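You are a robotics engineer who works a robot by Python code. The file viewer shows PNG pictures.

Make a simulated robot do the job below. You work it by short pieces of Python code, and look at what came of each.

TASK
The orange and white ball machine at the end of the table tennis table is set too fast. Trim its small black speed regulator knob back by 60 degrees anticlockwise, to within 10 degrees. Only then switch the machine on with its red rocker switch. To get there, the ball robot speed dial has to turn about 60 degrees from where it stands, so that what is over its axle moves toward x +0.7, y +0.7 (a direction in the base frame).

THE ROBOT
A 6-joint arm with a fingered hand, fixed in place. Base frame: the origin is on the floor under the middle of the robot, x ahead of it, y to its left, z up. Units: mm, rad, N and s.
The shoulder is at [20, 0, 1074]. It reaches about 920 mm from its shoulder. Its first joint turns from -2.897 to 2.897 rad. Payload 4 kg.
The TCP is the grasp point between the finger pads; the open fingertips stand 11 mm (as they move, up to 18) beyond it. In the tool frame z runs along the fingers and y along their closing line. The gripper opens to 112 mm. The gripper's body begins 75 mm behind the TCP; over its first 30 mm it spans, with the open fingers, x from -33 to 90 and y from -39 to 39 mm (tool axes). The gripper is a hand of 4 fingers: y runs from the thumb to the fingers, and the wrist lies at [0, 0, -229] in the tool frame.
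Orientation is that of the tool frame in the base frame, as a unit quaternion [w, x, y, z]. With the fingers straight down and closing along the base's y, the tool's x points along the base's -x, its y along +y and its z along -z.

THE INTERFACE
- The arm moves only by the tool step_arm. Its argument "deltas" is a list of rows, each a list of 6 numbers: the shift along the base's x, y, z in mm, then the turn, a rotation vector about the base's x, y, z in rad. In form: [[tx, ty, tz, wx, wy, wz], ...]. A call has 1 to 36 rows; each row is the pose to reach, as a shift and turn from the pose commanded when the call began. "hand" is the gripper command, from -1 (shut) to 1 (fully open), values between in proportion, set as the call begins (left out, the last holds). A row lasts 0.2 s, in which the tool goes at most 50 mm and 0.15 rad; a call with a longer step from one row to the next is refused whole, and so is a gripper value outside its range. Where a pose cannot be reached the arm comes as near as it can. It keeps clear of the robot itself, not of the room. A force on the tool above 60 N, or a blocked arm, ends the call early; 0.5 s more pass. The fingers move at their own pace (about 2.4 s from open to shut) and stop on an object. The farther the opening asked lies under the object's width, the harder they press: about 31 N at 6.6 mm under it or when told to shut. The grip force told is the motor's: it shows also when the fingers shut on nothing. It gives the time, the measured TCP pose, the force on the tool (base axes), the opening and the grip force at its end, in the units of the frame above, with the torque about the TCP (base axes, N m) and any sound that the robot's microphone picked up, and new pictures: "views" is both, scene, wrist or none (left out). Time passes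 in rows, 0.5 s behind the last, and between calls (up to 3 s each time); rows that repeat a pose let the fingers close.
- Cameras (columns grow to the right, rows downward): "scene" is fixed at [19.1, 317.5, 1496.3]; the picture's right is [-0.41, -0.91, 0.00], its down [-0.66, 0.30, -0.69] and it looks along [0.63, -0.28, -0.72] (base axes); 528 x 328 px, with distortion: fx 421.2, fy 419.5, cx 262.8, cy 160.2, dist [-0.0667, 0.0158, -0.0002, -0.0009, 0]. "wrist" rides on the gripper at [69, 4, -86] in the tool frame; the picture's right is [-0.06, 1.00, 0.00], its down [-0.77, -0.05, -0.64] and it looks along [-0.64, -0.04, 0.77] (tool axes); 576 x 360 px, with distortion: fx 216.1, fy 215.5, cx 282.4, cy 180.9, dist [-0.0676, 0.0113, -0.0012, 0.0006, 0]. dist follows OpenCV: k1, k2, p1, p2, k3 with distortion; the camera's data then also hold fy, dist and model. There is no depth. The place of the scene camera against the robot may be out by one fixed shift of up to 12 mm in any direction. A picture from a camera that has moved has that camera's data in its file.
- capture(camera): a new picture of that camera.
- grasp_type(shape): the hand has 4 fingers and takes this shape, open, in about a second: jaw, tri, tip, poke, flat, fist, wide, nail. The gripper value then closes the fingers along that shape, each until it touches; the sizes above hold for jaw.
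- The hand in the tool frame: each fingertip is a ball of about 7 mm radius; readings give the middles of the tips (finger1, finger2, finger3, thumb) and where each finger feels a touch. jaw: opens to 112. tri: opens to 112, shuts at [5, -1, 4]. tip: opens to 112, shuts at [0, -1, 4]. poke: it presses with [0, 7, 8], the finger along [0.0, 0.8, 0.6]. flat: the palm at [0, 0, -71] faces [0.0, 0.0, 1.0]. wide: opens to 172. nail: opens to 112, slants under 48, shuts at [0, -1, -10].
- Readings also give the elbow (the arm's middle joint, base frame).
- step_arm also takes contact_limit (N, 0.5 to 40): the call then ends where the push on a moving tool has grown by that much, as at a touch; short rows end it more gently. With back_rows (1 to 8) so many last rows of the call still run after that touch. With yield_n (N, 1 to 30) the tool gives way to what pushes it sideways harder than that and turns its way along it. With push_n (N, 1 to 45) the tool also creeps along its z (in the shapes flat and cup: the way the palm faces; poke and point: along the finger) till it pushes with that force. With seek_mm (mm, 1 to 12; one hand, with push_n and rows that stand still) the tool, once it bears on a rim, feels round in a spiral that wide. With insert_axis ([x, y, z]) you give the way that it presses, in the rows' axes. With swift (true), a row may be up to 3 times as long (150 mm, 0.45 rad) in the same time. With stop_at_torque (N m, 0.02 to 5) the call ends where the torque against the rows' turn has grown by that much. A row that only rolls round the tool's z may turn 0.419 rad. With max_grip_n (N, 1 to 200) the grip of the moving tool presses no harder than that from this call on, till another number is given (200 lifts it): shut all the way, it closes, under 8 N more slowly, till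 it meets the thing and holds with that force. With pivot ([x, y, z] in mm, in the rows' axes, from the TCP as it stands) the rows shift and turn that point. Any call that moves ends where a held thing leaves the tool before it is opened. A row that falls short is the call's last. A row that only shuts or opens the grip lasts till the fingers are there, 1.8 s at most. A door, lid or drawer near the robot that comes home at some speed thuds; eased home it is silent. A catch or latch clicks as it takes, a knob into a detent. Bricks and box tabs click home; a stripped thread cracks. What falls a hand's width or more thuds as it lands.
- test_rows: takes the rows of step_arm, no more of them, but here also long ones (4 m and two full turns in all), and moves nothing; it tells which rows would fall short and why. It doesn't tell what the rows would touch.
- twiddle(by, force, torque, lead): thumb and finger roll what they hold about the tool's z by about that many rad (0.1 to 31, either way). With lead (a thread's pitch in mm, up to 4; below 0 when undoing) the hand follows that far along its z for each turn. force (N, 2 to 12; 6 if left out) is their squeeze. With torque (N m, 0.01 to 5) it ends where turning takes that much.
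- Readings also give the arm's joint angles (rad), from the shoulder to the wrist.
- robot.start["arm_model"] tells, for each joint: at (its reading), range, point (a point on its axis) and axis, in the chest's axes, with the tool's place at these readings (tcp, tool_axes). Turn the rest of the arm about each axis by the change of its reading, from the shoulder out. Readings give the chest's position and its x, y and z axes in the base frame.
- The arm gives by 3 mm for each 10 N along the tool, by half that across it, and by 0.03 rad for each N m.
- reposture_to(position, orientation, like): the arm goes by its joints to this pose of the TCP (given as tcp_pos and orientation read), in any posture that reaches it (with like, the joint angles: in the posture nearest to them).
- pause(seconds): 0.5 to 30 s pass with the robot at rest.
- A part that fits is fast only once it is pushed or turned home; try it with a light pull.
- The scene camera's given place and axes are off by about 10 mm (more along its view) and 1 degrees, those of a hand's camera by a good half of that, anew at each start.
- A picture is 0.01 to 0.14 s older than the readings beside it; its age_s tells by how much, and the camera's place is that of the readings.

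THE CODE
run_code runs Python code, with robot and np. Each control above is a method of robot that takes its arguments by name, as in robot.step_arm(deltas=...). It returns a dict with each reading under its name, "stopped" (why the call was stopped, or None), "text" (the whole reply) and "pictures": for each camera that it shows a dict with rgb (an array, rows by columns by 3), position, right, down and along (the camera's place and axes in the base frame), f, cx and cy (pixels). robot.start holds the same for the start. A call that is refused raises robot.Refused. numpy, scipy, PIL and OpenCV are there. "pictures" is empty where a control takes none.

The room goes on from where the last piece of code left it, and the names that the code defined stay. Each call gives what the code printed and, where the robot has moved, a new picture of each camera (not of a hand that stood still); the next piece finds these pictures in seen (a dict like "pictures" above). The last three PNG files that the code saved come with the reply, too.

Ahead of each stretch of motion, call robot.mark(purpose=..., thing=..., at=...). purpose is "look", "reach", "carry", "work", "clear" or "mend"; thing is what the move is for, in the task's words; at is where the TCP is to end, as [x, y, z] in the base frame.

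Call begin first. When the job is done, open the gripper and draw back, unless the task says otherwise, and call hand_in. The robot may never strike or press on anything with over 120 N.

Request:
begin()

```text
The code runs in /workdir/runs/start0.
time: 0.0
tcp_pos: [456.5, 62.3, 1073.3]
orientation: [0.0, 0.0, 1.0, 0.0]
contact_force: [0.8, -0.1, -0.5]
moment: [-0.01, -0.01, -0.02]
finger_gap: 111.7
grasp_force: 0.1
shape: jaw
fingertips: [[19.0, 62.4, 5.0], [-0.1, 61.9, 4.7], [-18.7, 61.9, 4.6], [0.0, -64.5, 2.7]]
joint angles: [-0.141, 0.339, 0.0, 1.78, 0.0, 1.023, -1.429]
elbow: [181.9, 23.2, 1428.0]
chest position: [0.6, 0.6, 1073.9]
chest axes: [[1.0, 0.0, 0.0], [0.0, 1.0, 0.0], [0.0, 0.0, 1.0]]
at 0 s; pictures: scene, wrist
```

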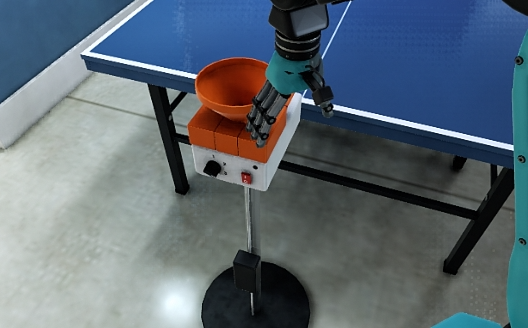

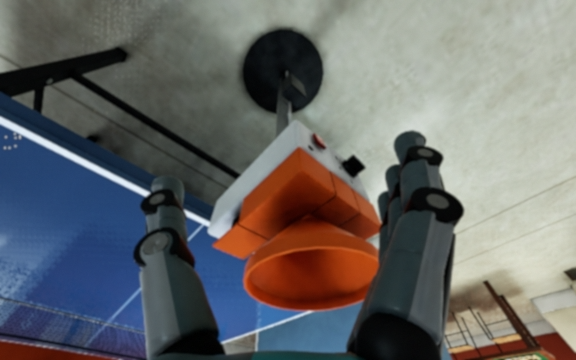

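```python
import cv2, numpy as np
from PIL import Image
print(robot.start.keys())
for k,v in robot.start.items():
    if k not in('pictures','text'): print(k,v)
P=robot.start['pictures']
for c in P:
    print(c,{k:v for k,v in P[c].items() if k!='rgb'})
def crop(pic,x0,y0,x1,y1,s,name):
    im=Image.fromarray(np.asarray(pic['rgb']).astype(np.uint8)).crop((x0,y0,x1,y1))
    im=im.resize(((x1-x0)*s,(y1-y0)*s),Image.BICUBIC); im.save(name)
crop(P['scene'],180,100,310,210,8,'a.png')
crop(P['wrist'],270,100,390,220,8,'b.png')
```

```text
dict_keys(['stopped', 'text', 'time', 'tcp_pos', 'orientation', 'contact_force', 'moment', 'finger_gap', 'grasp_force', 'shape', 'fingertips', 'joint angles', 'elbow', 'chest position', 'chest axes', 'pictures', 'arm_model'])
stopped None
time 0.0
tcp_pos [456.5, 62.3, 1073.3]
orientation [0.0, 0.0, 1.0, 0.0]
contact_force [0.8, -0.1, -0.5]
moment [-0.01, -0.01, -0.02]
finger_gap 111.7
grasp_force 0.1
shape jaw
fingertips [[19.0, 62.4, 5.0], [-0.1, 61.9, 4.7], [-18.7, 61.9, 4.6], [0.0, -64.5, 2.7]]
joint angles [-0.141, 0.339, 0.0, 1.78, 0.0, 1.023, -1.429]
elbow [181.9, 23.2, 1428.0]
chest position [0.6, 0.6, 1073.9]
chest axes [[1.0, 0.0, 0.0], [0.0, 1.0, 0.0], [0.0, 0.0, 1.0]]
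arm_model {'at': [-0.14137, 0.3379, 0.0, 1.78024, 0.0, 1.02329, -1.42942], 'range': [[-2.86234, 2.86234], [-1.46608, 2.05949], [0.0, 0.0], [0.03491, 2.56563], [-1.46608, 1.46608], [-2.00713, 2.00713], [-3.00197, 3.00197]], 'point': [[20.0, 0.0, -164.7], [20.0, 0.0, 0.0], [58.3, 5.4, 109.9], [182.3, 23.1, 354.1], [390.8, 52.8, 269.4], [456.4, 62.1, 229.0], [456.4, 62.1, 159.0]], 'axis': [[0.0, 0.0, -1.0], [-0.1408, 0.99, 0.0], [0.0, 0.0, 0.0], [-0.1408, 0.99, 0.0], [-0.5154, -0.0733, -0.8538], [-0.1409, 0.99, 0.0], [-0.0001, 0.0, -1.0]], 'slides': [False, False, False, False, False, False, False], 'tcp': [456.4, 62.1, 0.3], 'tool_axes': [[-1.0, -0.0001, 0.0001], [-0.0001, 1.0, 0.0], [-0.0001, 0.0, -1.0]]}
scene {'position': array([  19.1,  317.5, 1496.3]), 'right': array([-0.412 , -0.9112,  0.    ]), 'down': array([-0.658 ,  0.2976, -0.6917]), 'along': array([ 0.6302, -0.285 , -0.7222]), 'f': 421.2, 'cx': 262.8, 'cy': 160.2, 'fy': 419.5, 'dist': array([-0.0667,  0.0158, -0.0002, -0.0009,  0.    ]), 'model': 'radial', 'age_s': 0.092}
wrist {'position': array([ 387.2,   66.7, 1158.1]), 'right': array([ 6.43e-02,  9.98e-01, -7.00e-04]), 'down': array([ 0.7652, -0.0488,  0.6418]), 'along': array([ 0.6405, -0.0418, -0.7668]), 'f': 216.1, 'cx': 282.4, 'cy': 180.9, 'fy': 215.5, 'dist': array([-0.0676,  0.0113, -0.0012,  0.0006,  0.    ]), 'model': 'radial', 'age_s': 0.088}
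at 0 s; pictures: a.png, b.png
```

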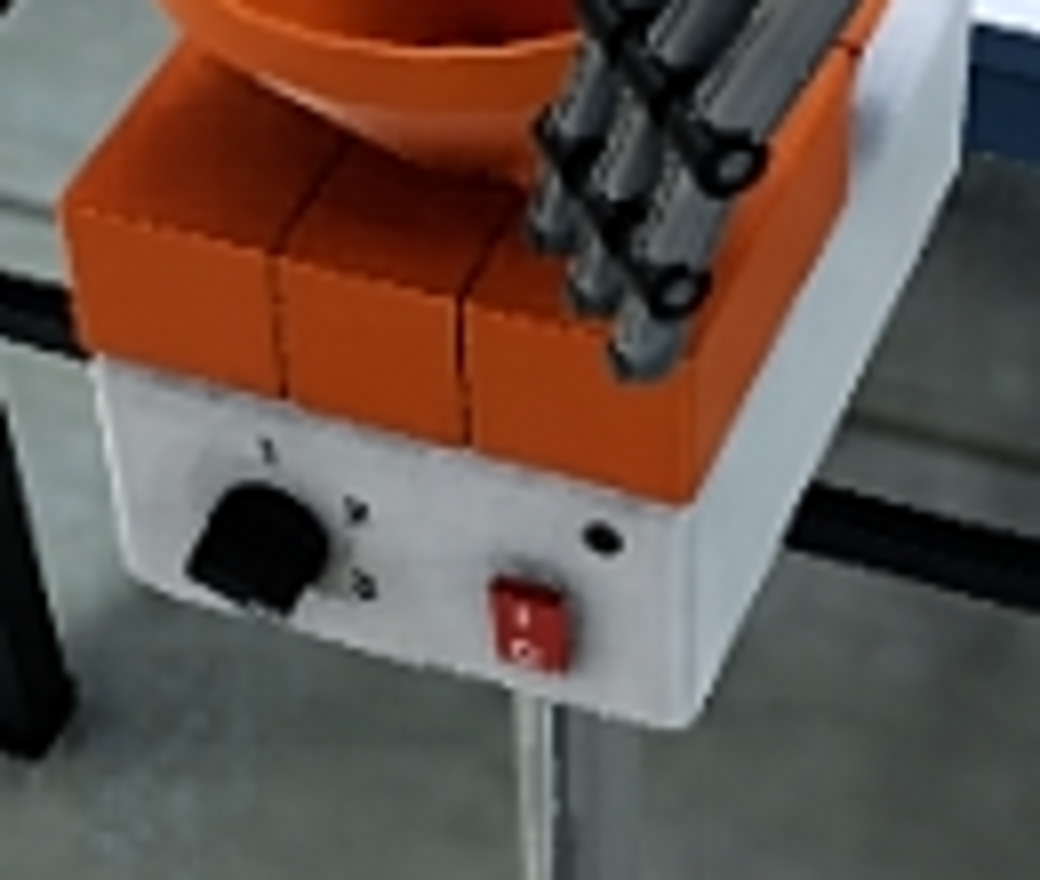

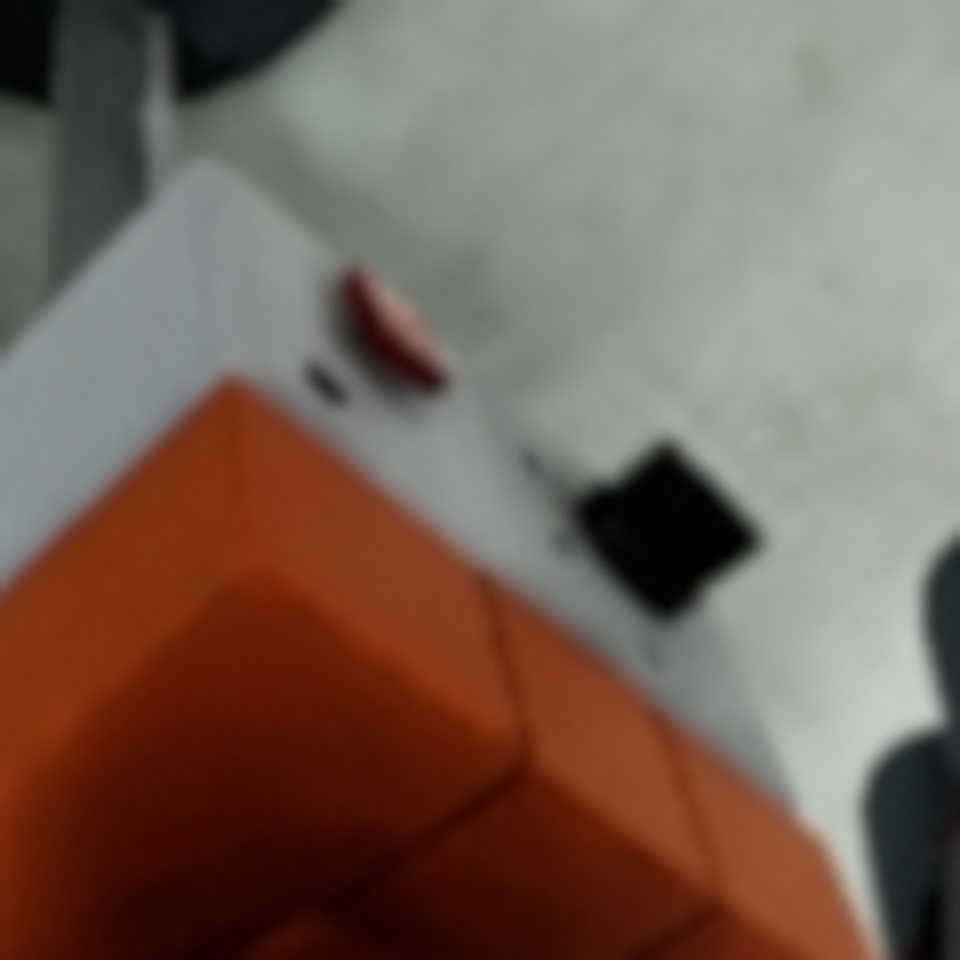

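```python
def Kd(p):
    return np.array([[p['f'],0,p['cx']],[0,p.get('fy',p['f']),p['cy']],[0,0,1.]]),np.array(p['dist'],float)
def Rm(p): return np.array([p['right'],p['down'],p['along']],float).T
def ray(p,uv):
    K,d=Kd(p); n=cv2.undistortPoints(np.array([[uv]],float),K,d)[0,0]
    v=Rm(p)@np.array([n[0],n[1],1.]); return np.array(p['position'],float),v/np.linalg.norm(v)
def proj(p,X):
    K,d=Kd(p); X=np.atleast_2d(X).astype(float); Y=(X-p['position'])@Rm(p)
    return cv2.projectPoints(Y,np.zeros(3),np.zeros(3),K,d)[0][:,0]
def tri(rs):
    A=np.zeros((3,3));b=np.zeros(3)
    for o,v in rs:
        M=np.eye(3)-np.outer(v,v);A+=M;b+=M@o
    X=np.linalg.solve(A,b)
    return X,[round(float(np.linalg.norm(np.cross(X-o,v))),1) for o,v in rs]
S0=P['scene'];W0=P['wrist']
def c2p(c,x0,y0,s): return (x0+c[0]/s-.5,y0+c[1]/s-.5)
pts={'or_br':((692,503),(232,378)),'wh_br':((688,728),(205,160)),'or_tr':((697,352),(255,572)),
's1b':((465,445),(482,578)),'s1t':((462,300),(525,765)),'s2b':((285,397),(657,712)),'s2t':((278,255),(715,908)),
'lamp':((602,538),(326,385)),'sw':((528,625),(395,325)),'n1':((268,450),(655,657)),'n2':((357,511),(567,540)),'n3':((364,583),(533,462)),
'knobtipR':((290,612),(668,440)),'knobtipL':((188,568),(762,543)),'or_bl':((88,350),(797,810))}
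T={}
for k,(a,b) in pts.items():
    X,e=tri([ray(S0,c2p(a,180,100,8)),ray(W0,c2p(b,270,100,8))]);T[k]=X;print(k,X.round(1),e)
```

```text
or_br [542.7  77.1 892.8] [4.3, 4.3]
wh_br [544.   76.6 801.5] [3.1, 3.1]
or_tr [539.9  77.6 950.1] [5.7, 5.7]
s1b [579.8 122.4 901.8] [6.5, 6.5]
s1t [576.3 121.1 954.7] [6.7, 6.7]
s2b [609.4 158.1 907.6] [7.0, 7.0]
s2t [605.9 155.7 959.5] [7.9, 7.9]
lamp [555.8  95.7 875.5] [4.2, 4.2]
sw [563.5 113.5 841.9] [3.6, 3.6]
n1 [613.9 163.2 886.4] [7.0, 7.0]
n2 [596.9 146.5 870.4] [5.5, 5.5]
n3 [599.7 145.7 838.5] [5.0, 5.0]
knobtipR [586.4 170.1 852.1] [5.1, 5.1]
knobtipL [605.6 190.5 861.4] [6.6, 6.6]
or_bl [650.8 196.2 899.5] [4.3, 4.3]
at 0 s; pictures: none, as the robot has not moved
```

```python
from scipy.spatial.transform import Rotation as Ro, Slerp
from scipy.optimize import least_squares
def q2R(q): return Ro.from_quat([q[1],q[2],q[3],q[0]])
R0=q2R(robot.start['orientation']);p0=np.array(robot.start['tcp_pos'])
tips=R0.apply(np.array(robot.start['fingertips']))+p0
print(proj(S0,tips)); print(proj(W0,tips))
def over(pic,X,x0,y0,x1,y1,s,name,col=(0,255,0)):
    im=np.array(Image.fromarray(np.asarray(pic['rgb']).astype(np.uint8)).crop((x0,y0,x1,y1)).resize(((x1-x0)*s,(y1-y0)*s),Image.BICUBIC))
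    for u in proj(pic,X):
        cv2.circle(im,(int((u[0]+.5-x0)*s),int((u[1]+.5-y0)*s)),3,col,-1)
    Image.fromarray(im).save(name)
over(S0,tips,180,30,350,200,6,'a.png')
over(W0,tips,100,80,480,340,3,'b.png')
am=robot.start['arm_model'];ch=np.array(robot.start['chest position'])
def FK(q,links=False):
    R=Ro.identity();t=np.zeros(3);L=[]
    for i in range(7):
        a=np.array(am['axis'][i]);pt=np.array(am['point'][i])
        L.append(R.apply(pt)+t+ch)
        if np.linalg.norm(a)<.1: continue
        Ri=Ro.from_rotvec(a/np.linalg.norm(a)*(q[i]-am['at'][i]))
        t=R.apply(pt-Ri.apply(pt))+t;R=R*Ri
    p=R.apply(am['tcp'])+t+ch;Rt=R*Ro.from_matrix(np.array(am['tool_axes']).T)
    return (p,Rt,np.array(L)) if links else (p,Rt)
def IK(p,R,q0):
    idx=[0,1,3,4,5,6]
    def f(x):
        q=np.zeros(7);q[idx]=x;pp,RR=FK(q)
        return np.r_[pp-p,200*(RR*R.inv()).as_rotvec()]
    r=least_squares(f,np.array(q0)[idx]);q=np.zeros(7);q[idx]=r.x
    return q,np.linalg.norm(r.fun)
n_in=np.array([.74,-.67,0]);n_in/=np.linalg.norm(n_in)
def Rtool(n,ang):
    # ang: direction of tool x as seen from the front, clockwise from up (deg)
    up=np.array([0,0,1.]);rt=np.cross(n,up);rt/=np.linalg.norm(rt);up=np.cross(rt,n)
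    x=np.cos(np.radians(ang))*up+np.sin(np.radians(ang))*rt
    return Ro.from_matrix(np.array([x,np.cross(n,x),n]).T)
K0=np.array([598,178,857.])
for ang in (180,115,55,0,-65,-125):
  for d in (110,0):
    q,e=IK(K0-d*n_in,Rtool(n_in,ang),robot.start['joint angles']);print(ang,d,q.round(2),round(e,2))
```

```text
[[265.01153693 135.72106232]
 [260.08915238 127.70966544]
 [255.18403025 120.37391393]
 [331.97225506 105.30797725]]
[[412.99906619 134.03074556]
 [400.96978332 167.18197792]
 [391.86952367 193.2032813 ]
 [163.57811747 181.2486086 ]]
180 110 [-1.04  1.57  0.    1.14  1.66  0.19 -0.44] 0.0
180 0 [-0.83  1.55  0.    1.14  1.57 -0.   -0.45] 0.0
115 110 [-1.04  1.57  0.    1.14  1.66  0.19 -1.58] 0.0
115 0 [-0.83  1.55  0.    1.14  1.57 -0.   -1.58] 0.0
55 110 [-1.04  1.57  0.    1.14  1.66  0.19 -2.63] 0.0
55 0 [-0.83  1.55  0.    1.14  1.57 -0.   -2.63] 0.0
0 110 [-1.04  1.57  0.    1.14  1.66  0.19 -3.59] 0.0
0 0 [-0.83  1.55  0.    1.14  1.57 -0.   -3.59] 0.0
-65 110 [-0.74  1.55  0.    1.16 -1.61 -3.06 -1.56] 0.0
-65 0 [-0.53  1.59  0.    1.06 -1.71 -2.88 -1.64] 0.0
-125 110 [-1.04  1.57  0.    1.14  1.66  0.19  0.52] 0.0
-125 0 [-0.83  1.55  0.    1.14  1.57 -0.    0.51] 0.0
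at 0 s; pictures: a.png, b.png
```

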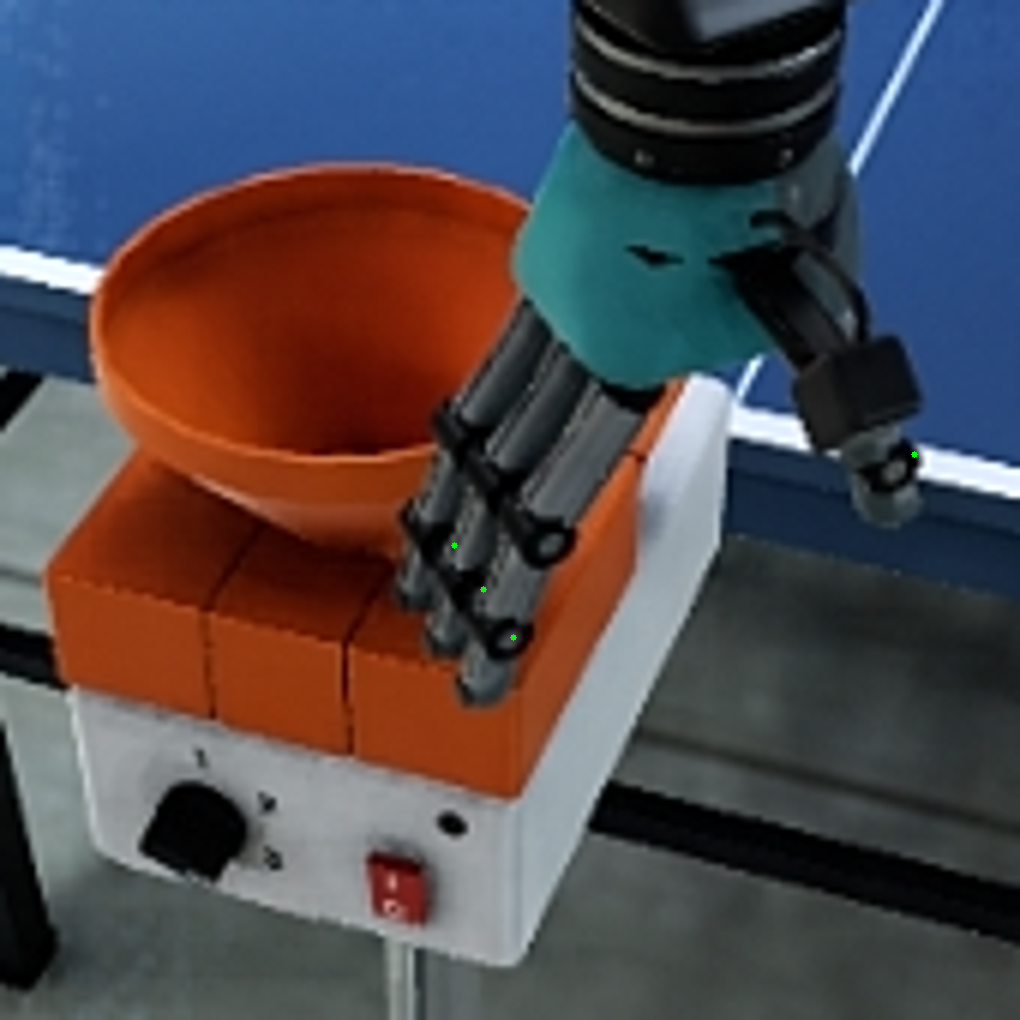

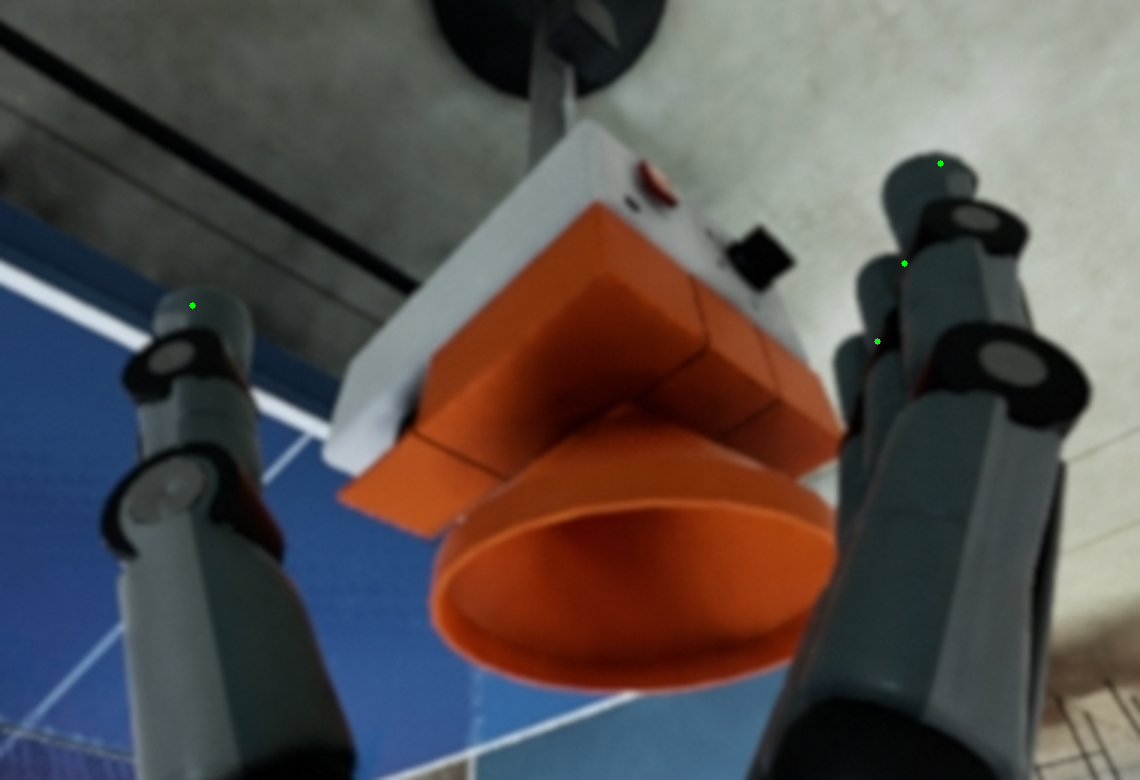

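```python
def adj(p,d,Rt=None):
    # d: shift(3) and rotation(3) in the camera's own axes
    q=dict(p);R=Rm(p);U,_,V=np.linalg.svd(R);R=U@V
    q['position']=np.array(p['position'])+R@d[:3];R2=R@Ro.from_rotvec(d[3:]).as_matrix()
    q['right'],q['down'],q['along']=R2.T;return q
tipS=[c2p(c,180,30,6) for c in [(483,680),(447,632),(417,585),(887,497)]]
tipW=[c2p(c,100,80,3) for c in [(930,195),(897,290),(868,368),(203,332)]]
names=[k for k in pts if k not in('or_bl',)]
def res(x):
    S=adj(S0,x[:6]);W=adj(W0,x[6:12]);X=x[12:].reshape(-1,3);r=[]
    r+=list(x[:3]/10)+list(x[3:6]/.015)+list(x[6:9]/4)+list(x[9:12]/.008)
    r+=list(((proj(S,tips)-tipS)/1.).ravel());r+=list(((proj(W,tips)-tipW)/3.).ravel())
    a=np.array([c2p(pts[k][0],180,100,8) for k in names]);b=np.array([c2p(pts[k][1],270,100,8) for k in names])
    r+=list(((proj(S,X)-a)/.7).ravel())+list(((proj(W,X)-b)/.7).ravel())
    D=dict(zip(names,X))
    r+=[(D['s1b'][2]-D['s2b'][2]),(D['s1t'][2]-D['s2t'][2]),(D['s1b'][2]-D['or_br'][2])/2,(D['s1t'][2]-D['or_tr'][2])/2]
    r+=list((D['s1b']-D['s1t'])[:2])+list((D['s2b']-D['s2t'])[:2])
    return np.array(r)
x0=np.r_[np.zeros(12),np.array([T[k] for k in names]).ravel()]
r=least_squares(res,x0,loss='soft_l1');print(r.x[:12].round(3),r.cost)
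D=dict(zip(names,r.x[12:].reshape(-1,3)))
for k in D: print(k,D[k].round(1))
Sc=adj(S0,r.x[:6]);Wc=adj(W0,r.x[6:12])
A=np.array([D[k][:2] for k in('or_br','or_tr','s1b','s1t','s2b','s2t')]);u,s,v=np.linalg.svd(A-A.mean(0));print(v)
# funnel rim
rimS=[c2p(c,180,30,6) for c in [(92,320),(150,232),(260,175),(370,165),(480,187),(130,400),(230,450),(330,462),(420,452)]]
rimW=[c2p(c,100,80,3) for c in [(437,600),(480,545),(580,510),(690,502),(800,522),(480,660),(600,688),(720,682)]]
def fr(x):
    r=[]
    for p,L in((Sc,rimS),(Wc,rimW)):
        for uv in L:
            o,v=ray(p,uv);X=o+v*(x[2]-o[2])/v[2];r.append(np.linalg.norm(X[:2]-x[:2])-x[3])
    return r
rf=least_squares(fr,[650,80,1030,90]);print(rf.x,rf.fun.round(1))
```

```text
[ 4.253e+00 -3.543e+00  6.520e+00  1.200e-02  6.000e-03 -1.000e-03
 -1.460e-01 -4.621e+00 -3.112e+00  2.000e-03 -1.000e-03 -1.000e-03] 6.099832266188165
or_br [515.7  76.8 933.7]
wh_br [517.9  76.2 850.4]
or_tr [516.9  77.  980.2]
s1b [555.6 116.7 933.7]
s1t [555.5 116.1 978.8]
s2b [587.8 149.7 933.6]
s2t [587.9 148.8 978.7]
lamp [529.6  93.1 914.8]
sw [538.2 108.9 882. ]
n1 [591.8 155.  914. ]
n2 [573.1 139.2 902.2]
n3 [574.7 138.4 874.3]
knobtipR [564.6 161.1 883.9]
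knobtipL [584.7 180.5 889.9]
[[ 0.70298764  0.71120206]
 [-0.71120206  0.70298764]]
[ 624.6960992    85.86595043 1050.28517906   76.82683937] [-0.9 -2.8  2.   2.4  0.9  0.1  0.6  0.3 -0.2 -0.8  0.  -0.1 -0.2  0.6
 -1.2 -2.8  2. ]
at 0 s; pictures: none, as the robot has not moved
```

```python
n_in=np.array([.711,-.703,0]);n_in/=np.linalg.norm(n_in)
K0=np.array([575,168,888.])
def lean(n,pitch,yaw=0):
    n=Ro.from_rotvec([0,0,np.radians(yaw)]).apply(n)
    return n*np.cos(np.radians(pitch))-np.array([0,0,1.])*np.sin(np.radians(pitch))
qs=np.array(robot.start['joint angles'])
for pit,yaw in((0,0),(8,0),(10,0),(12,0),(8,5),(10,5),(12,6),(15,0),(15,8),(20,0),(0,12)):
  out=[]
  for d in (110,50,0):
    z=lean(n_in,pit,yaw);q,e=IK(K0-d*z,Rtool(z,112),qs);out.append(q[4].round(3))
  print(pit,yaw,out,q.round(2))
```

```text
0 0 [np.float64(1.677), np.float64(1.627), np.float64(1.592)] [-0.85  1.45  0.    1.32  1.59  0.05 -1.56]
8 0 [np.float64(1.54), np.float64(1.492), np.float64(1.459)] [-0.84  1.35  0.    1.43  1.46  0.1  -1.54]
10 0 [np.float64(1.506), np.float64(1.459), np.float64(1.426)] [-0.84  1.32  0.    1.45  1.43  0.11 -1.54]
12 0 [np.float64(1.472), np.float64(1.425), np.float64(1.392)] [-0.84  1.3   0.    1.47  1.39  0.12 -1.55]
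8 5 [np.float64(1.481), np.float64(1.452), np.float64(1.427)] [-0.84  1.32  0.    1.55  1.43  0.01 -1.47]
10 5 [np.float64(1.448), np.float64(1.418), np.float64(1.393)] [-0.84  1.29  0.    1.57  1.39  0.01 -1.47]
12 6 [np.float64(1.406), np.float64(1.378), np.float64(1.353)] [-0.84  1.26  0.    1.61  1.35 -0.   -1.47]
15 0 [np.float64(1.422), np.float64(1.374), np.float64(1.341)] [-0.83  1.26  0.    1.5   1.34  0.13 -1.55]
15 8 [np.float64(1.341), np.float64(1.316), np.float64(1.291)] [-0.83  1.21  0.    1.67  1.29 -0.03 -1.46]
20 0 [np.float64(1.339), np.float64(1.29), np.float64(1.256)] [-0.81  1.2   0.    1.54  1.26  0.16 -1.56]
0 12 [np.float64(1.575), np.float64(1.567), np.float64(1.549)] [-0.84  1.39  0.    1.61  1.55 -0.15 -1.33]
at 0 s; pictures: none, as the robot has not moved
```

```python
cur={'p':p0.copy(),'R':R0}
def rows_from(poses,base=None):
    b=base or cur
    return [list(map(float,np.r_[p-b['p'],(R*b['R'].inv()).as_rotvec()])) for p,R in poses]
def sm(t): return t*t*(3-2*t)
zt=lean(n_in,13,3);Rp=Rtool(zt,112);pp=K0-105*zt
qp,e=IK(pp,Rp,qs);print(pp,qp,e)
N=20
poses=[]
sl=Slerp([0,1],Ro.concatenate([R0,Rp]))
c1=p0+np.array([-15,110,-10.]);c2=pp+np.array([-25,15,60.])
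for i in range(1,N+1):
    t=i/N;s=.5*t+.5*sm(t)
    p=(1-s)**3*p0+3*s*(1-s)**2*c1+3*s*s*(1-s)*c2+s**3*pp
    poses.append((p,sl(s)))
hand=np.array([[x,y,z] for x in(-33,33) for y in(-72,69) for z in(-116,11)]+[[90,y,z] for y in(-39,39) for z in(-116,-70)])
q=qs
for p,R in poses:
    q,e=IK(p,R,q);H=R.apply(hand)+p
    dpl=(-(H-D['or_br'])@n_in).min();df=(np.linalg.norm(H[:,:2]-rf.x[:2],axis=1)-77).min()
    print(p.round(),q.round(2),round(dpl),round(df),round(H[:,2].min()))
rows=rows_from(poses)
print(robot.test_rows(deltas=rows)['text'])
print(FK(qp,True)[2].round())
```

```text
[498.58361014 236.02674137 911.61986071] [-1.0444203   1.21432623  0.          1.5999292   1.4144989   0.25925009
 -1.47041082] 1.6637498647975766e-13
[ 455.   72. 1072.] [-0.19  0.33  0.    1.8   0.06  0.99 -1.44] -35 70 1058
[ 454.   83. 1070.] [-0.25  0.33  0.    1.82  0.14  0.96 -1.46] -27 77 1053
[ 453.   96. 1068.] [-0.33  0.33  0.    1.83  0.23  0.93 -1.47] -18 71 1046
[ 453.  110. 1063.] [-0.41  0.34  0.    1.84  0.32  0.88 -1.48] -8 65 1037
[ 453.  125. 1058.] [-0.49  0.36  0.    1.85  0.41  0.84 -1.48] 3 60 1027
[ 453.  140. 1051.] [-0.57  0.39  0.    1.86  0.51  0.79 -1.49] 13 56 1015
[ 455.  155. 1043.] [-0.65  0.43  0.    1.86  0.6   0.75 -1.48] 24 53 1001
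[ 457.  170. 1033.] [-0.72  0.48  0.    1.85  0.69  0.7  -1.48] 35 52 987
[ 459.  184. 1023.] [-0.79  0.54  0.    1.84  0.78  0.65 -1.48] 45 54 971
[ 463.  196. 1011.] [-0.84  0.6   0.    1.83  0.86  0.61 -1.47] 54 57 955
[466. 207. 999.] [-0.89  0.67  0.    1.81  0.93  0.56 -1.47] 62 61 939
[470. 217. 987.] [-0.93  0.74  0.    1.79  1.01  0.52 -1.47] 70 66 922
[474. 224. 974.] [-0.97  0.82  0.    1.76  1.08  0.48 -1.47] 77 71 907
[479. 230. 962.] [-0.99  0.89  0.    1.73  1.14  0.44 -1.47] 82 76 892
[483. 234. 951.] [-1.01  0.96  0.    1.7   1.2   0.41 -1.47] 87 81 879
[487. 237. 941.] [-1.03  1.02  0.    1.68  1.26  0.37 -1.47] 90 84 867
[491. 238. 932.] [-1.04  1.08  0.    1.65  1.31  0.34 -1.47] 92 87 856
[494. 238. 923.] [-1.04  1.13  0.    1.63  1.35  0.31 -1.47] 94 89 847
[496. 237. 917.] [-1.04  1.18  0.    1.61  1.38  0.28 -1.47] 95 91 840
[499. 236. 912.] [-1.04  1.21  0.    1.6   1.41  0.26 -1.47] 96 92 835
every row is in reach
fingertips at the last pose, as now bent (base frame): [[495.0, 246.0, 849.0], [508.0, 259.0, 856.0], [521.0, 271.0, 863.0], [495.0, 207.0, 970.0]]
[[2.100e+01 1.000e+00 9.090e+02]
 [2.100e+01 1.000e+00 1.074e+03]
 [7.600e+01 9.500e+01 1.115e+03]
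 [2.100e+02 3.270e+02 1.175e+03]
 [2.640e+02 4.190e+02 9.740e+02]
 [3.320e+02 3.840e+02 9.630e+02]
 [3.830e+02 3.390e+02 9.470e+02]]
at 0 s; pictures: scene, wrist
```

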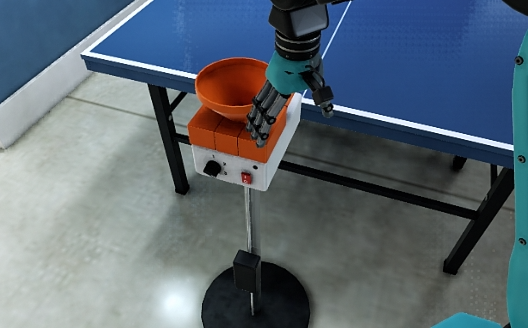

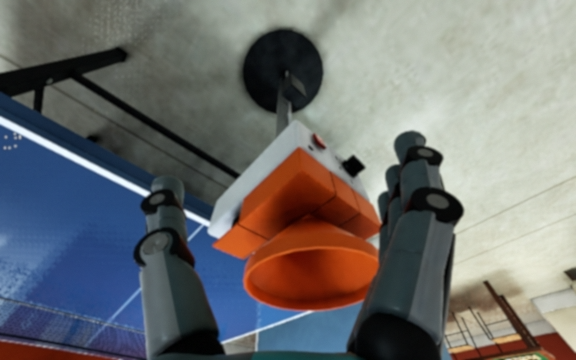

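```python
def brief(r):
    print(r['text'])
def go(poses,**kw):
    r=robot.step_arm(deltas=rows_from(poses),**kw)
    if r['stopped'] is None:
        cur['p'],cur['R']=np.array(poses[-1][0]),poses[-1][1]
    else:
        cur['p'],cur['R']=np.array(r['tcp_pos']),q2R(r['orientation'])
    return r
robot.mark(purpose='reach',thing='speed regulator knob',at=[float(v) for v in pp])
r1=go(poses,views='both');brief(r1)
```

```text
time: 4.5
tcp_pos: [497.3, 236.5, 914.7]
orientation: [0.359, -0.177, 0.761, -0.51]
contact_force: [0.6, 0.4, 0.4]
moment: [-0.04, 0.0, -0.03]
finger_gap: 111.7
grasp_force: 0.0
shape: jaw
fingertips: [[19.0, 62.4, 5.0], [-0.1, 61.9, 4.7], [-18.7, 61.9, 4.6], [0.0, -64.5, 2.7]]
joint angles: [-1.047, 1.211, 0.0, 1.597, 1.417, 0.262, -1.477]
elbow: [209.1, 327.1, 1174.7]
joints allow a turn about the tool's z of: [4.363, -1.396]
chest position: [0.6, 0.6, 1073.9]
chest axes: [[1.0, 0.0, 0.0], [0.0, 1.0, 0.0], [0.0, 0.0, 1.0]]
at 4 s; pictures: scene, wrist
```

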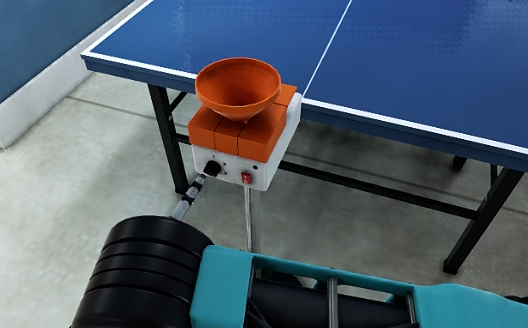

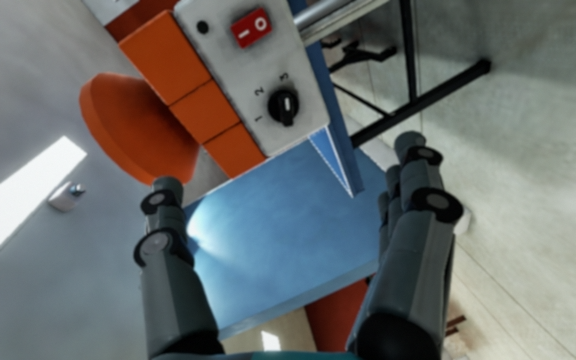

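```python
W1=seen['wrist'];S1=seen['scene']
print({k:v for k,v in W1.items() if k!='rgb'})
print({k:v for k,v in r1['pictures']['wrist'].items() if k!='rgb'})
crop(W1,150,0,350,180,6,'a.png')
def cropg(pic,x0,y0,x1,y1,s,name,g=.5):
    a=(255*(np.asarray(pic['rgb'])/255.)**g).astype(np.uint8)
    Image.fromarray(a).crop((x0,y0,x1,y1)).resize(((x1-x0)*s,(y1-y0)*s),Image.BICUBIC).save(name)
cropg(W1,245,65,315,135,14,'b.png')
crop(S1,180,100,310,210,8,'c.png')
```

```text
{'position': array([388. , 251.5, 901.8]), 'right': array([ 0.1375,  0.4583, -0.8781]), 'down': array([0.0483, 0.8824, 0.468 ]), 'along': array([ 0.9893, -0.1068,  0.0992]), 'f': 216.1, 'cx': 282.4, 'cy': 180.9, 'fy': 215.5, 'dist': array([-0.0676,  0.0113, -0.0012,  0.0006,  0.    ]), 'model': 'radial', 'age_s': 0.077}
{'position': array([388. , 251.5, 901.8]), 'right': array([ 0.1375,  0.4583, -0.8781]), 'down': array([0.0483, 0.8824, 0.468 ]), 'along': array([ 0.9893, -0.1068,  0.0992]), 'f': 216.1, 'cx': 282.4, 'cy': 180.9, 'fy': 215.5, 'dist': array([-0.0676,  0.0113, -0.0012,  0.0006,  0.    ]), 'model': 'radial', 'age_s': 0.077}
at 4 s; pictures: a.png, b.png, c.png
```

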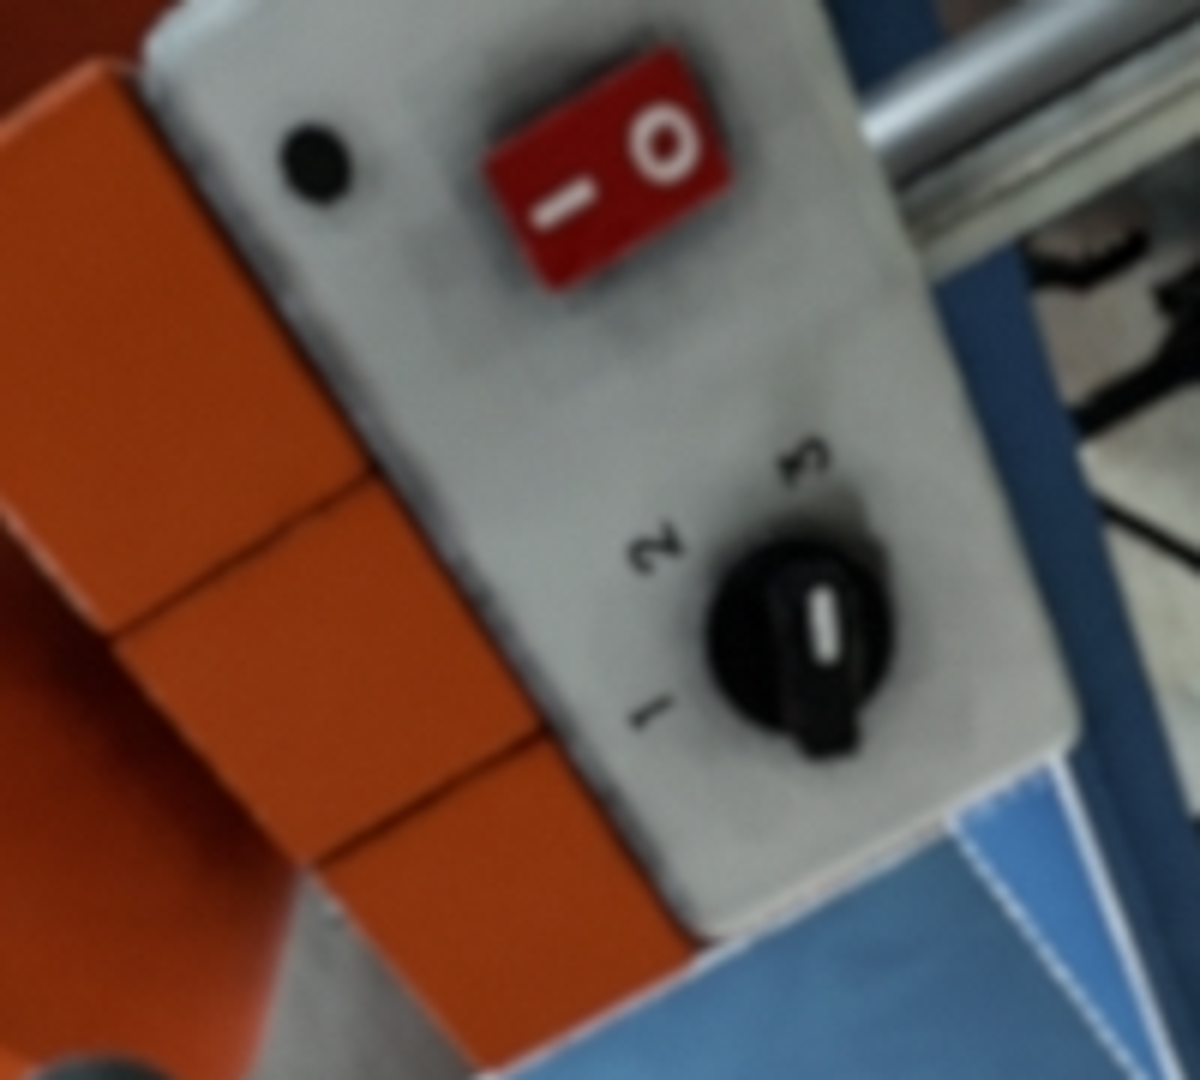

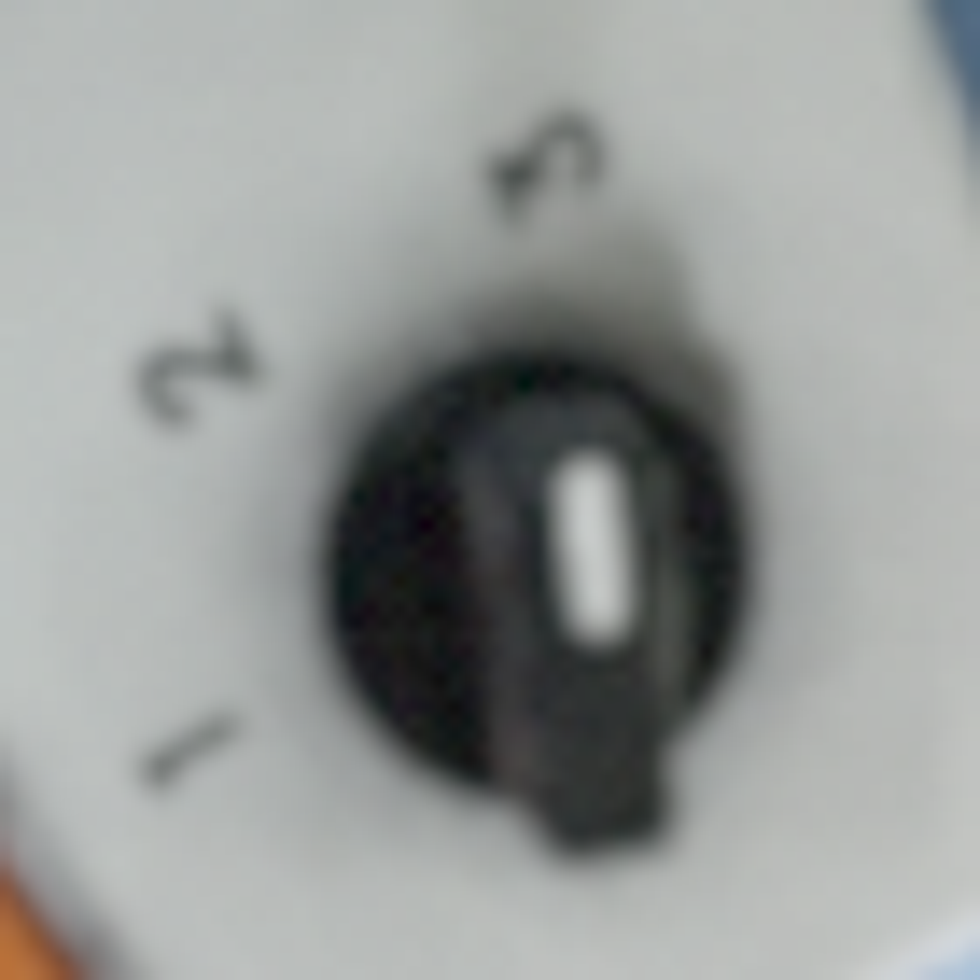

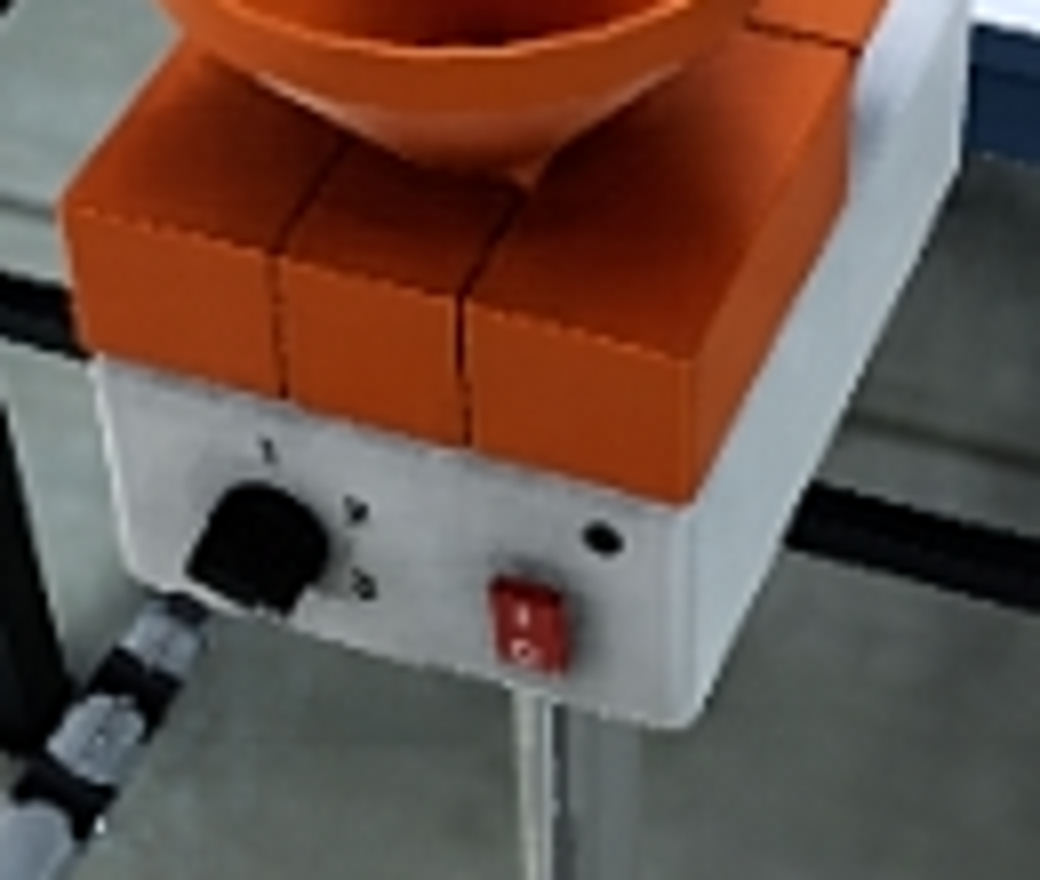

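```python
obs={}  # name -> list of (view, uv)
for k,(a,b) in pts.items():
    if k in('sw','knobtipR','knobtipL'): continue
    obs[k]=[('S',c2p(a,180,100,8)),('W0',c2p(b,270,100,8))]
obs['or_bl']=obs['or_bl'][:1]
for k,c in {'s1b':(375,470),'s1t':(112,640),'s2b':(548,733),'s2t':(308,868),'or_bl':(705,955),'lamp':(316,164),'n1':(652,712),'n2':(655,548),'n3':(805,460)}.items():
    obs[k].append(('W1',c2p(c,150,0,6)))
obs['I']=[('S',c2p((524,616),180,100,8)),('W1',c2p((564,203),150,0,6))]
obs['O']=[('S',c2p((525,651),180,100,8)),('W1',c2p((664,144),150,0,6))]
obs['or_tl']=[('S',c2p((63,203),180,100,8)),('W1',c2p((480,1075),150,0,6))]
views={'S':S0,'W0':W0,'W1':W1}
def bundle(tipsig=3.):
    nm=list(obs)
    X0=np.array([tri([ray(views[v],uv) for v,uv in obs[k]])[0] for k in nm])
    def cams(x): return {v:adj(views[v],x[:6] if v=='S' else x[6:12]) for v in views}
    def res(x):
        C=cams(x);X=x[12:].reshape(-1,3);D=dict(zip(nm,X))
        r=list(x[:3]/10)+list(x[3:6]/.015)+list(x[6:9]/4)+list(x[9:12]/.008)
        r+=list(((proj(C['S'],tips)-tipS)/1.).ravel());r+=list(((proj(C['W0'],tips)-tipW)/tipsig).ravel())
        for v in views:
            ks=[(i,uv) for i,k in enumerate(nm) for vv,uv in obs[k] if vv==v]
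            r+=list(((proj(C[v],X[[i for i,_ in ks]])-np.array([uv for _,uv in ks]))/.6).ravel())
        r+=[(D['s1b'][2]-D['s2b'][2]),(D['s1t'][2]-D['s2t'][2]),(D['s1b'][2]-D['or_br'][2])/2,(D['s1t'][2]-D['or_tr'][2])/2]
        r+=list((D['s1b']-D['s1t'])[:2])+list((D['s2b']-D['s2t'])[:2])
        return np.array(r)
    r=least_squares(res,np.r_[np.zeros(12),X0.ravel()],loss='soft_l1')
    print(r.x[:12].round(3),r.cost)
    return cams(r.x),dict(zip(nm,r.x[12:].reshape(-1,3))),r
C,D,rb=bundle()
A=np.array([D[k][:2] for k in('or_br','or_tr','s1b','s1t','s2b','s2t','or_bl','or_tl')]);u,s,v=np.linalg.svd(A-A.mean(0));print(v)
A=np.array([D[k][:2] for k in('lamp','n1','n2','n3')]);u,s,v2=np.linalg.svd(A-A.mean(0));print(v2)
n_in=np.array([abs(v[0,1]),-abs(v[0,0]),0]);rt=np.cross(n_in,[0,0,1.]);up=np.array([0,0,1.])
Op=np.mean([D[k] for k in('n1','n2','n3')],0)
def loc(X): return np.array([(X-Op)@rt,(X-Op)@up,-(X-Op)@n_in])
for k in D: print(k,D[k].round(1),loc(D[k]).round(1))
def onplane(cam,uv,h):
    o,v=ray(cam,uv);t=((Op-h*n_in-o)@n_in)/(v@n_in);return o+t*v
for h in(0,3,6): print('base',h,loc(onplane(C['W1'],c2p((800,635),150,0,6),h)).round(1))
for h in(15,18,21,24,27):
    print(h,[loc(onplane(C['W1'],c2p(c,245,65,14),h)).round(1) for c in((585,450),(600,645),(605,855))])
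for k in('knobtipR','knobtipL'):
    X,e=tri([ray(C['S'],c2p(pts[k][0],180,100,8)),ray(C['W0'],c2p(pts[k][1],270,100,8))]);print(k,loc(X).round(1),e)
```

```text
[ 6.053e+00 -6.603e+00  3.794e+00  7.000e-03  3.000e-03  1.000e-03
 -2.790e-01 -4.775e+00 -3.801e+00  4.000e-03 -1.000e-03  3.000e-03] 10.795468177931081
[[ 0.70310173  0.71108928]
 [ 0.71108928 -0.70310173]]
[[ 0.70920918  0.70499811]
 [-0.70499811  0.70920918]]
or_br [517.1  77.2 930.4] [93.6 36.2 -2.2]
wh_br [518.4  77.  847.6] [ 92.9 -46.7  -3.2]
or_tr [517.1  77.2 979.2] [93.6 85.  -2.1]
s1b [557.1 117.1 929.9] [37.1 35.7 -2.5]
s1t [556.8 116.9 977.6] [37.5 83.3 -2.4]
s2b [590.5 150.9 929.7] [-10.4  35.5  -2.5]
s2t [590.  149.9 977.3] [-9.3 83.1 -2.9]
lamp [530.   93.8 913.5] [72.8 19.3  0.4]
n1 [592.9 155.9 912.3] [-15.7  18.   -0.7]
n2 [575.3 140.3 898.8] [7.9 4.5 0.9]
n3 [576.1 139.6 871.7] [  7.8 -22.6  -0.2]
or_bl [628.6 188.7 927.6] [-64.1  33.3  -3. ]
I [536.8 112.6 887.6] [54.6 -6.6  8.8]
O [538.1 111.7 872.4] [ 54.3 -21.8   7.2]
or_tl [626.  188.7 977.7] [-62.3  83.5  -1.1]
base 0 [-16.5  -9.9  -0. ]
base 3 [-15.4  -9.7   3. ]
base 6 [-14.2  -9.4   6. ]
15 [array([ -5.1, -15.1,  15. ]), array([-17.4, -10.5,  15. ]), array([-31.3,  -4.4,  15. ])]
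18 [array([ -4. , -14.8,  18. ]), array([-16.1, -10.2,  18. ]), array([-29.8,  -4.2,  18. ])]
21 [array([ -2.9, -14.5,  21. ]), array([-14.9, -10. ,  21. ]), array([-28.3,  -4.1,  21. ])]
24 [array([ -1.9, -14.2,  24. ]), array([-13.6,  -9.8,  24. ]), array([-26.8,  -3.9,  24. ])]
27 [array([ -0.8, -13.9,  27. ]), array([-12.3,  -9.5,  27. ]), array([-25.4,  -3.8,  27. ])]
knobtipR [ -1.3 -12.7  23.1] [0.5, 0.5]
knobtipL [-29.3  -6.7  22.3] [0.4, 0.4]
at 4 s; pictures: none, as the robot has not moved
```

```python
def W(l): return Op+l[0]*rt+l[1]*up-l[2]*n_in
def knobpts(c,ang,hb,H,Rr=14,L=14,t=4.5):
    a=np.radians(ang);d=np.array([np.sin(a),np.cos(a)]);e=np.array([np.cos(a),-np.sin(a)]);o=[]
    for h in(0,hb):
        for b in np.linspace(0,2*np.pi,40): o.append([c[0]+Rr*np.cos(b),c[1]+Rr*np.sin(b),h])
    for s in np.linspace(-1,1,9):
        for w in(-1,1):
            o.append([*(np.array(c)+s*L*d+w*t*e),H])
    for s in(-1,1):
        for w in(-1,1):
            for h in np.linspace(hb,H,5): o.append([*(np.array(c)+s*L*d+w*t*e),h])
    return np.array([W(l) for l in o])
kp=knobpts((-15.5,-9.5),112,7,22)
def ov(cam,X,box,s,name,g=.6):
    c=dict(cam);c['rgb']=(255*(np.asarray(cam['rgb'])/255.)**g).astype(np.uint8);over(c,X,*box,s,name)
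ov(C['W0'],kp,(333,147,373,187),22,'a.png')
ov(C['W1'],kp,(255,78,311,134),16,'b.png')
ov(C['S'],kp,(197,153,227,183),28,'c.png')
Kc=W([-15.5,-9.5,18.])
print(Kc)
def Rlean(ang,L,dirn):
    a=np.radians(dirn);l=np.cos(a)*up+np.sin(a)*rt
    return Ro.from_rotvec(np.cross(n_in,l)*np.radians(L))*Rtool(n_in,ang)
for L,dn in((9,231),(10,231),(10,220),(11,231),(11,245)):
    Rg=Rlean(112,L,dn);out=[]
    for d in(60,35,15):
        out.append(IK(Kc-Rg.apply([0,-1,4+d]),Rg,qp)[0][4])
    for a in(0,20,40,60,70):
        R=Ro.from_rotvec(-n_in*np.radians(a))*Rg
        q=IK(Kc-R.apply([0,-1,4]),R,qp)[0];out.append(q[4])
    print(L,dn,np.round(out,3),q.round(2))
```

```text
[579.52764401 168.94968489 884.74064946]
9 231 [1.487 1.477 1.467 1.459 1.435 1.434 1.459 1.48 ] [-0.84  1.38  0.    1.32  1.48  0.16 -2.84]
10 231 [1.473 1.463 1.453 1.446 1.418 1.416 1.444 1.468] [-0.84  1.37  0.    1.33  1.47  0.17 -2.84]
10 220 [1.456 1.445 1.435 1.427 1.413 1.428 1.471 1.501] [-0.84  1.4   0.    1.26  1.5   0.19 -2.88]
11 231 [1.458 1.449 1.44  1.432 1.4   1.398 1.429 1.456] [-0.84  1.36  0.    1.33  1.46  0.18 -2.85]
11 245 [1.493 1.484 1.476 1.468 1.42  1.396 1.404 1.42 ] [-0.84  1.33  0.    1.41  1.42  0.14 -2.8 ]
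at 4 s; pictures: a.png, b.png, c.png
```

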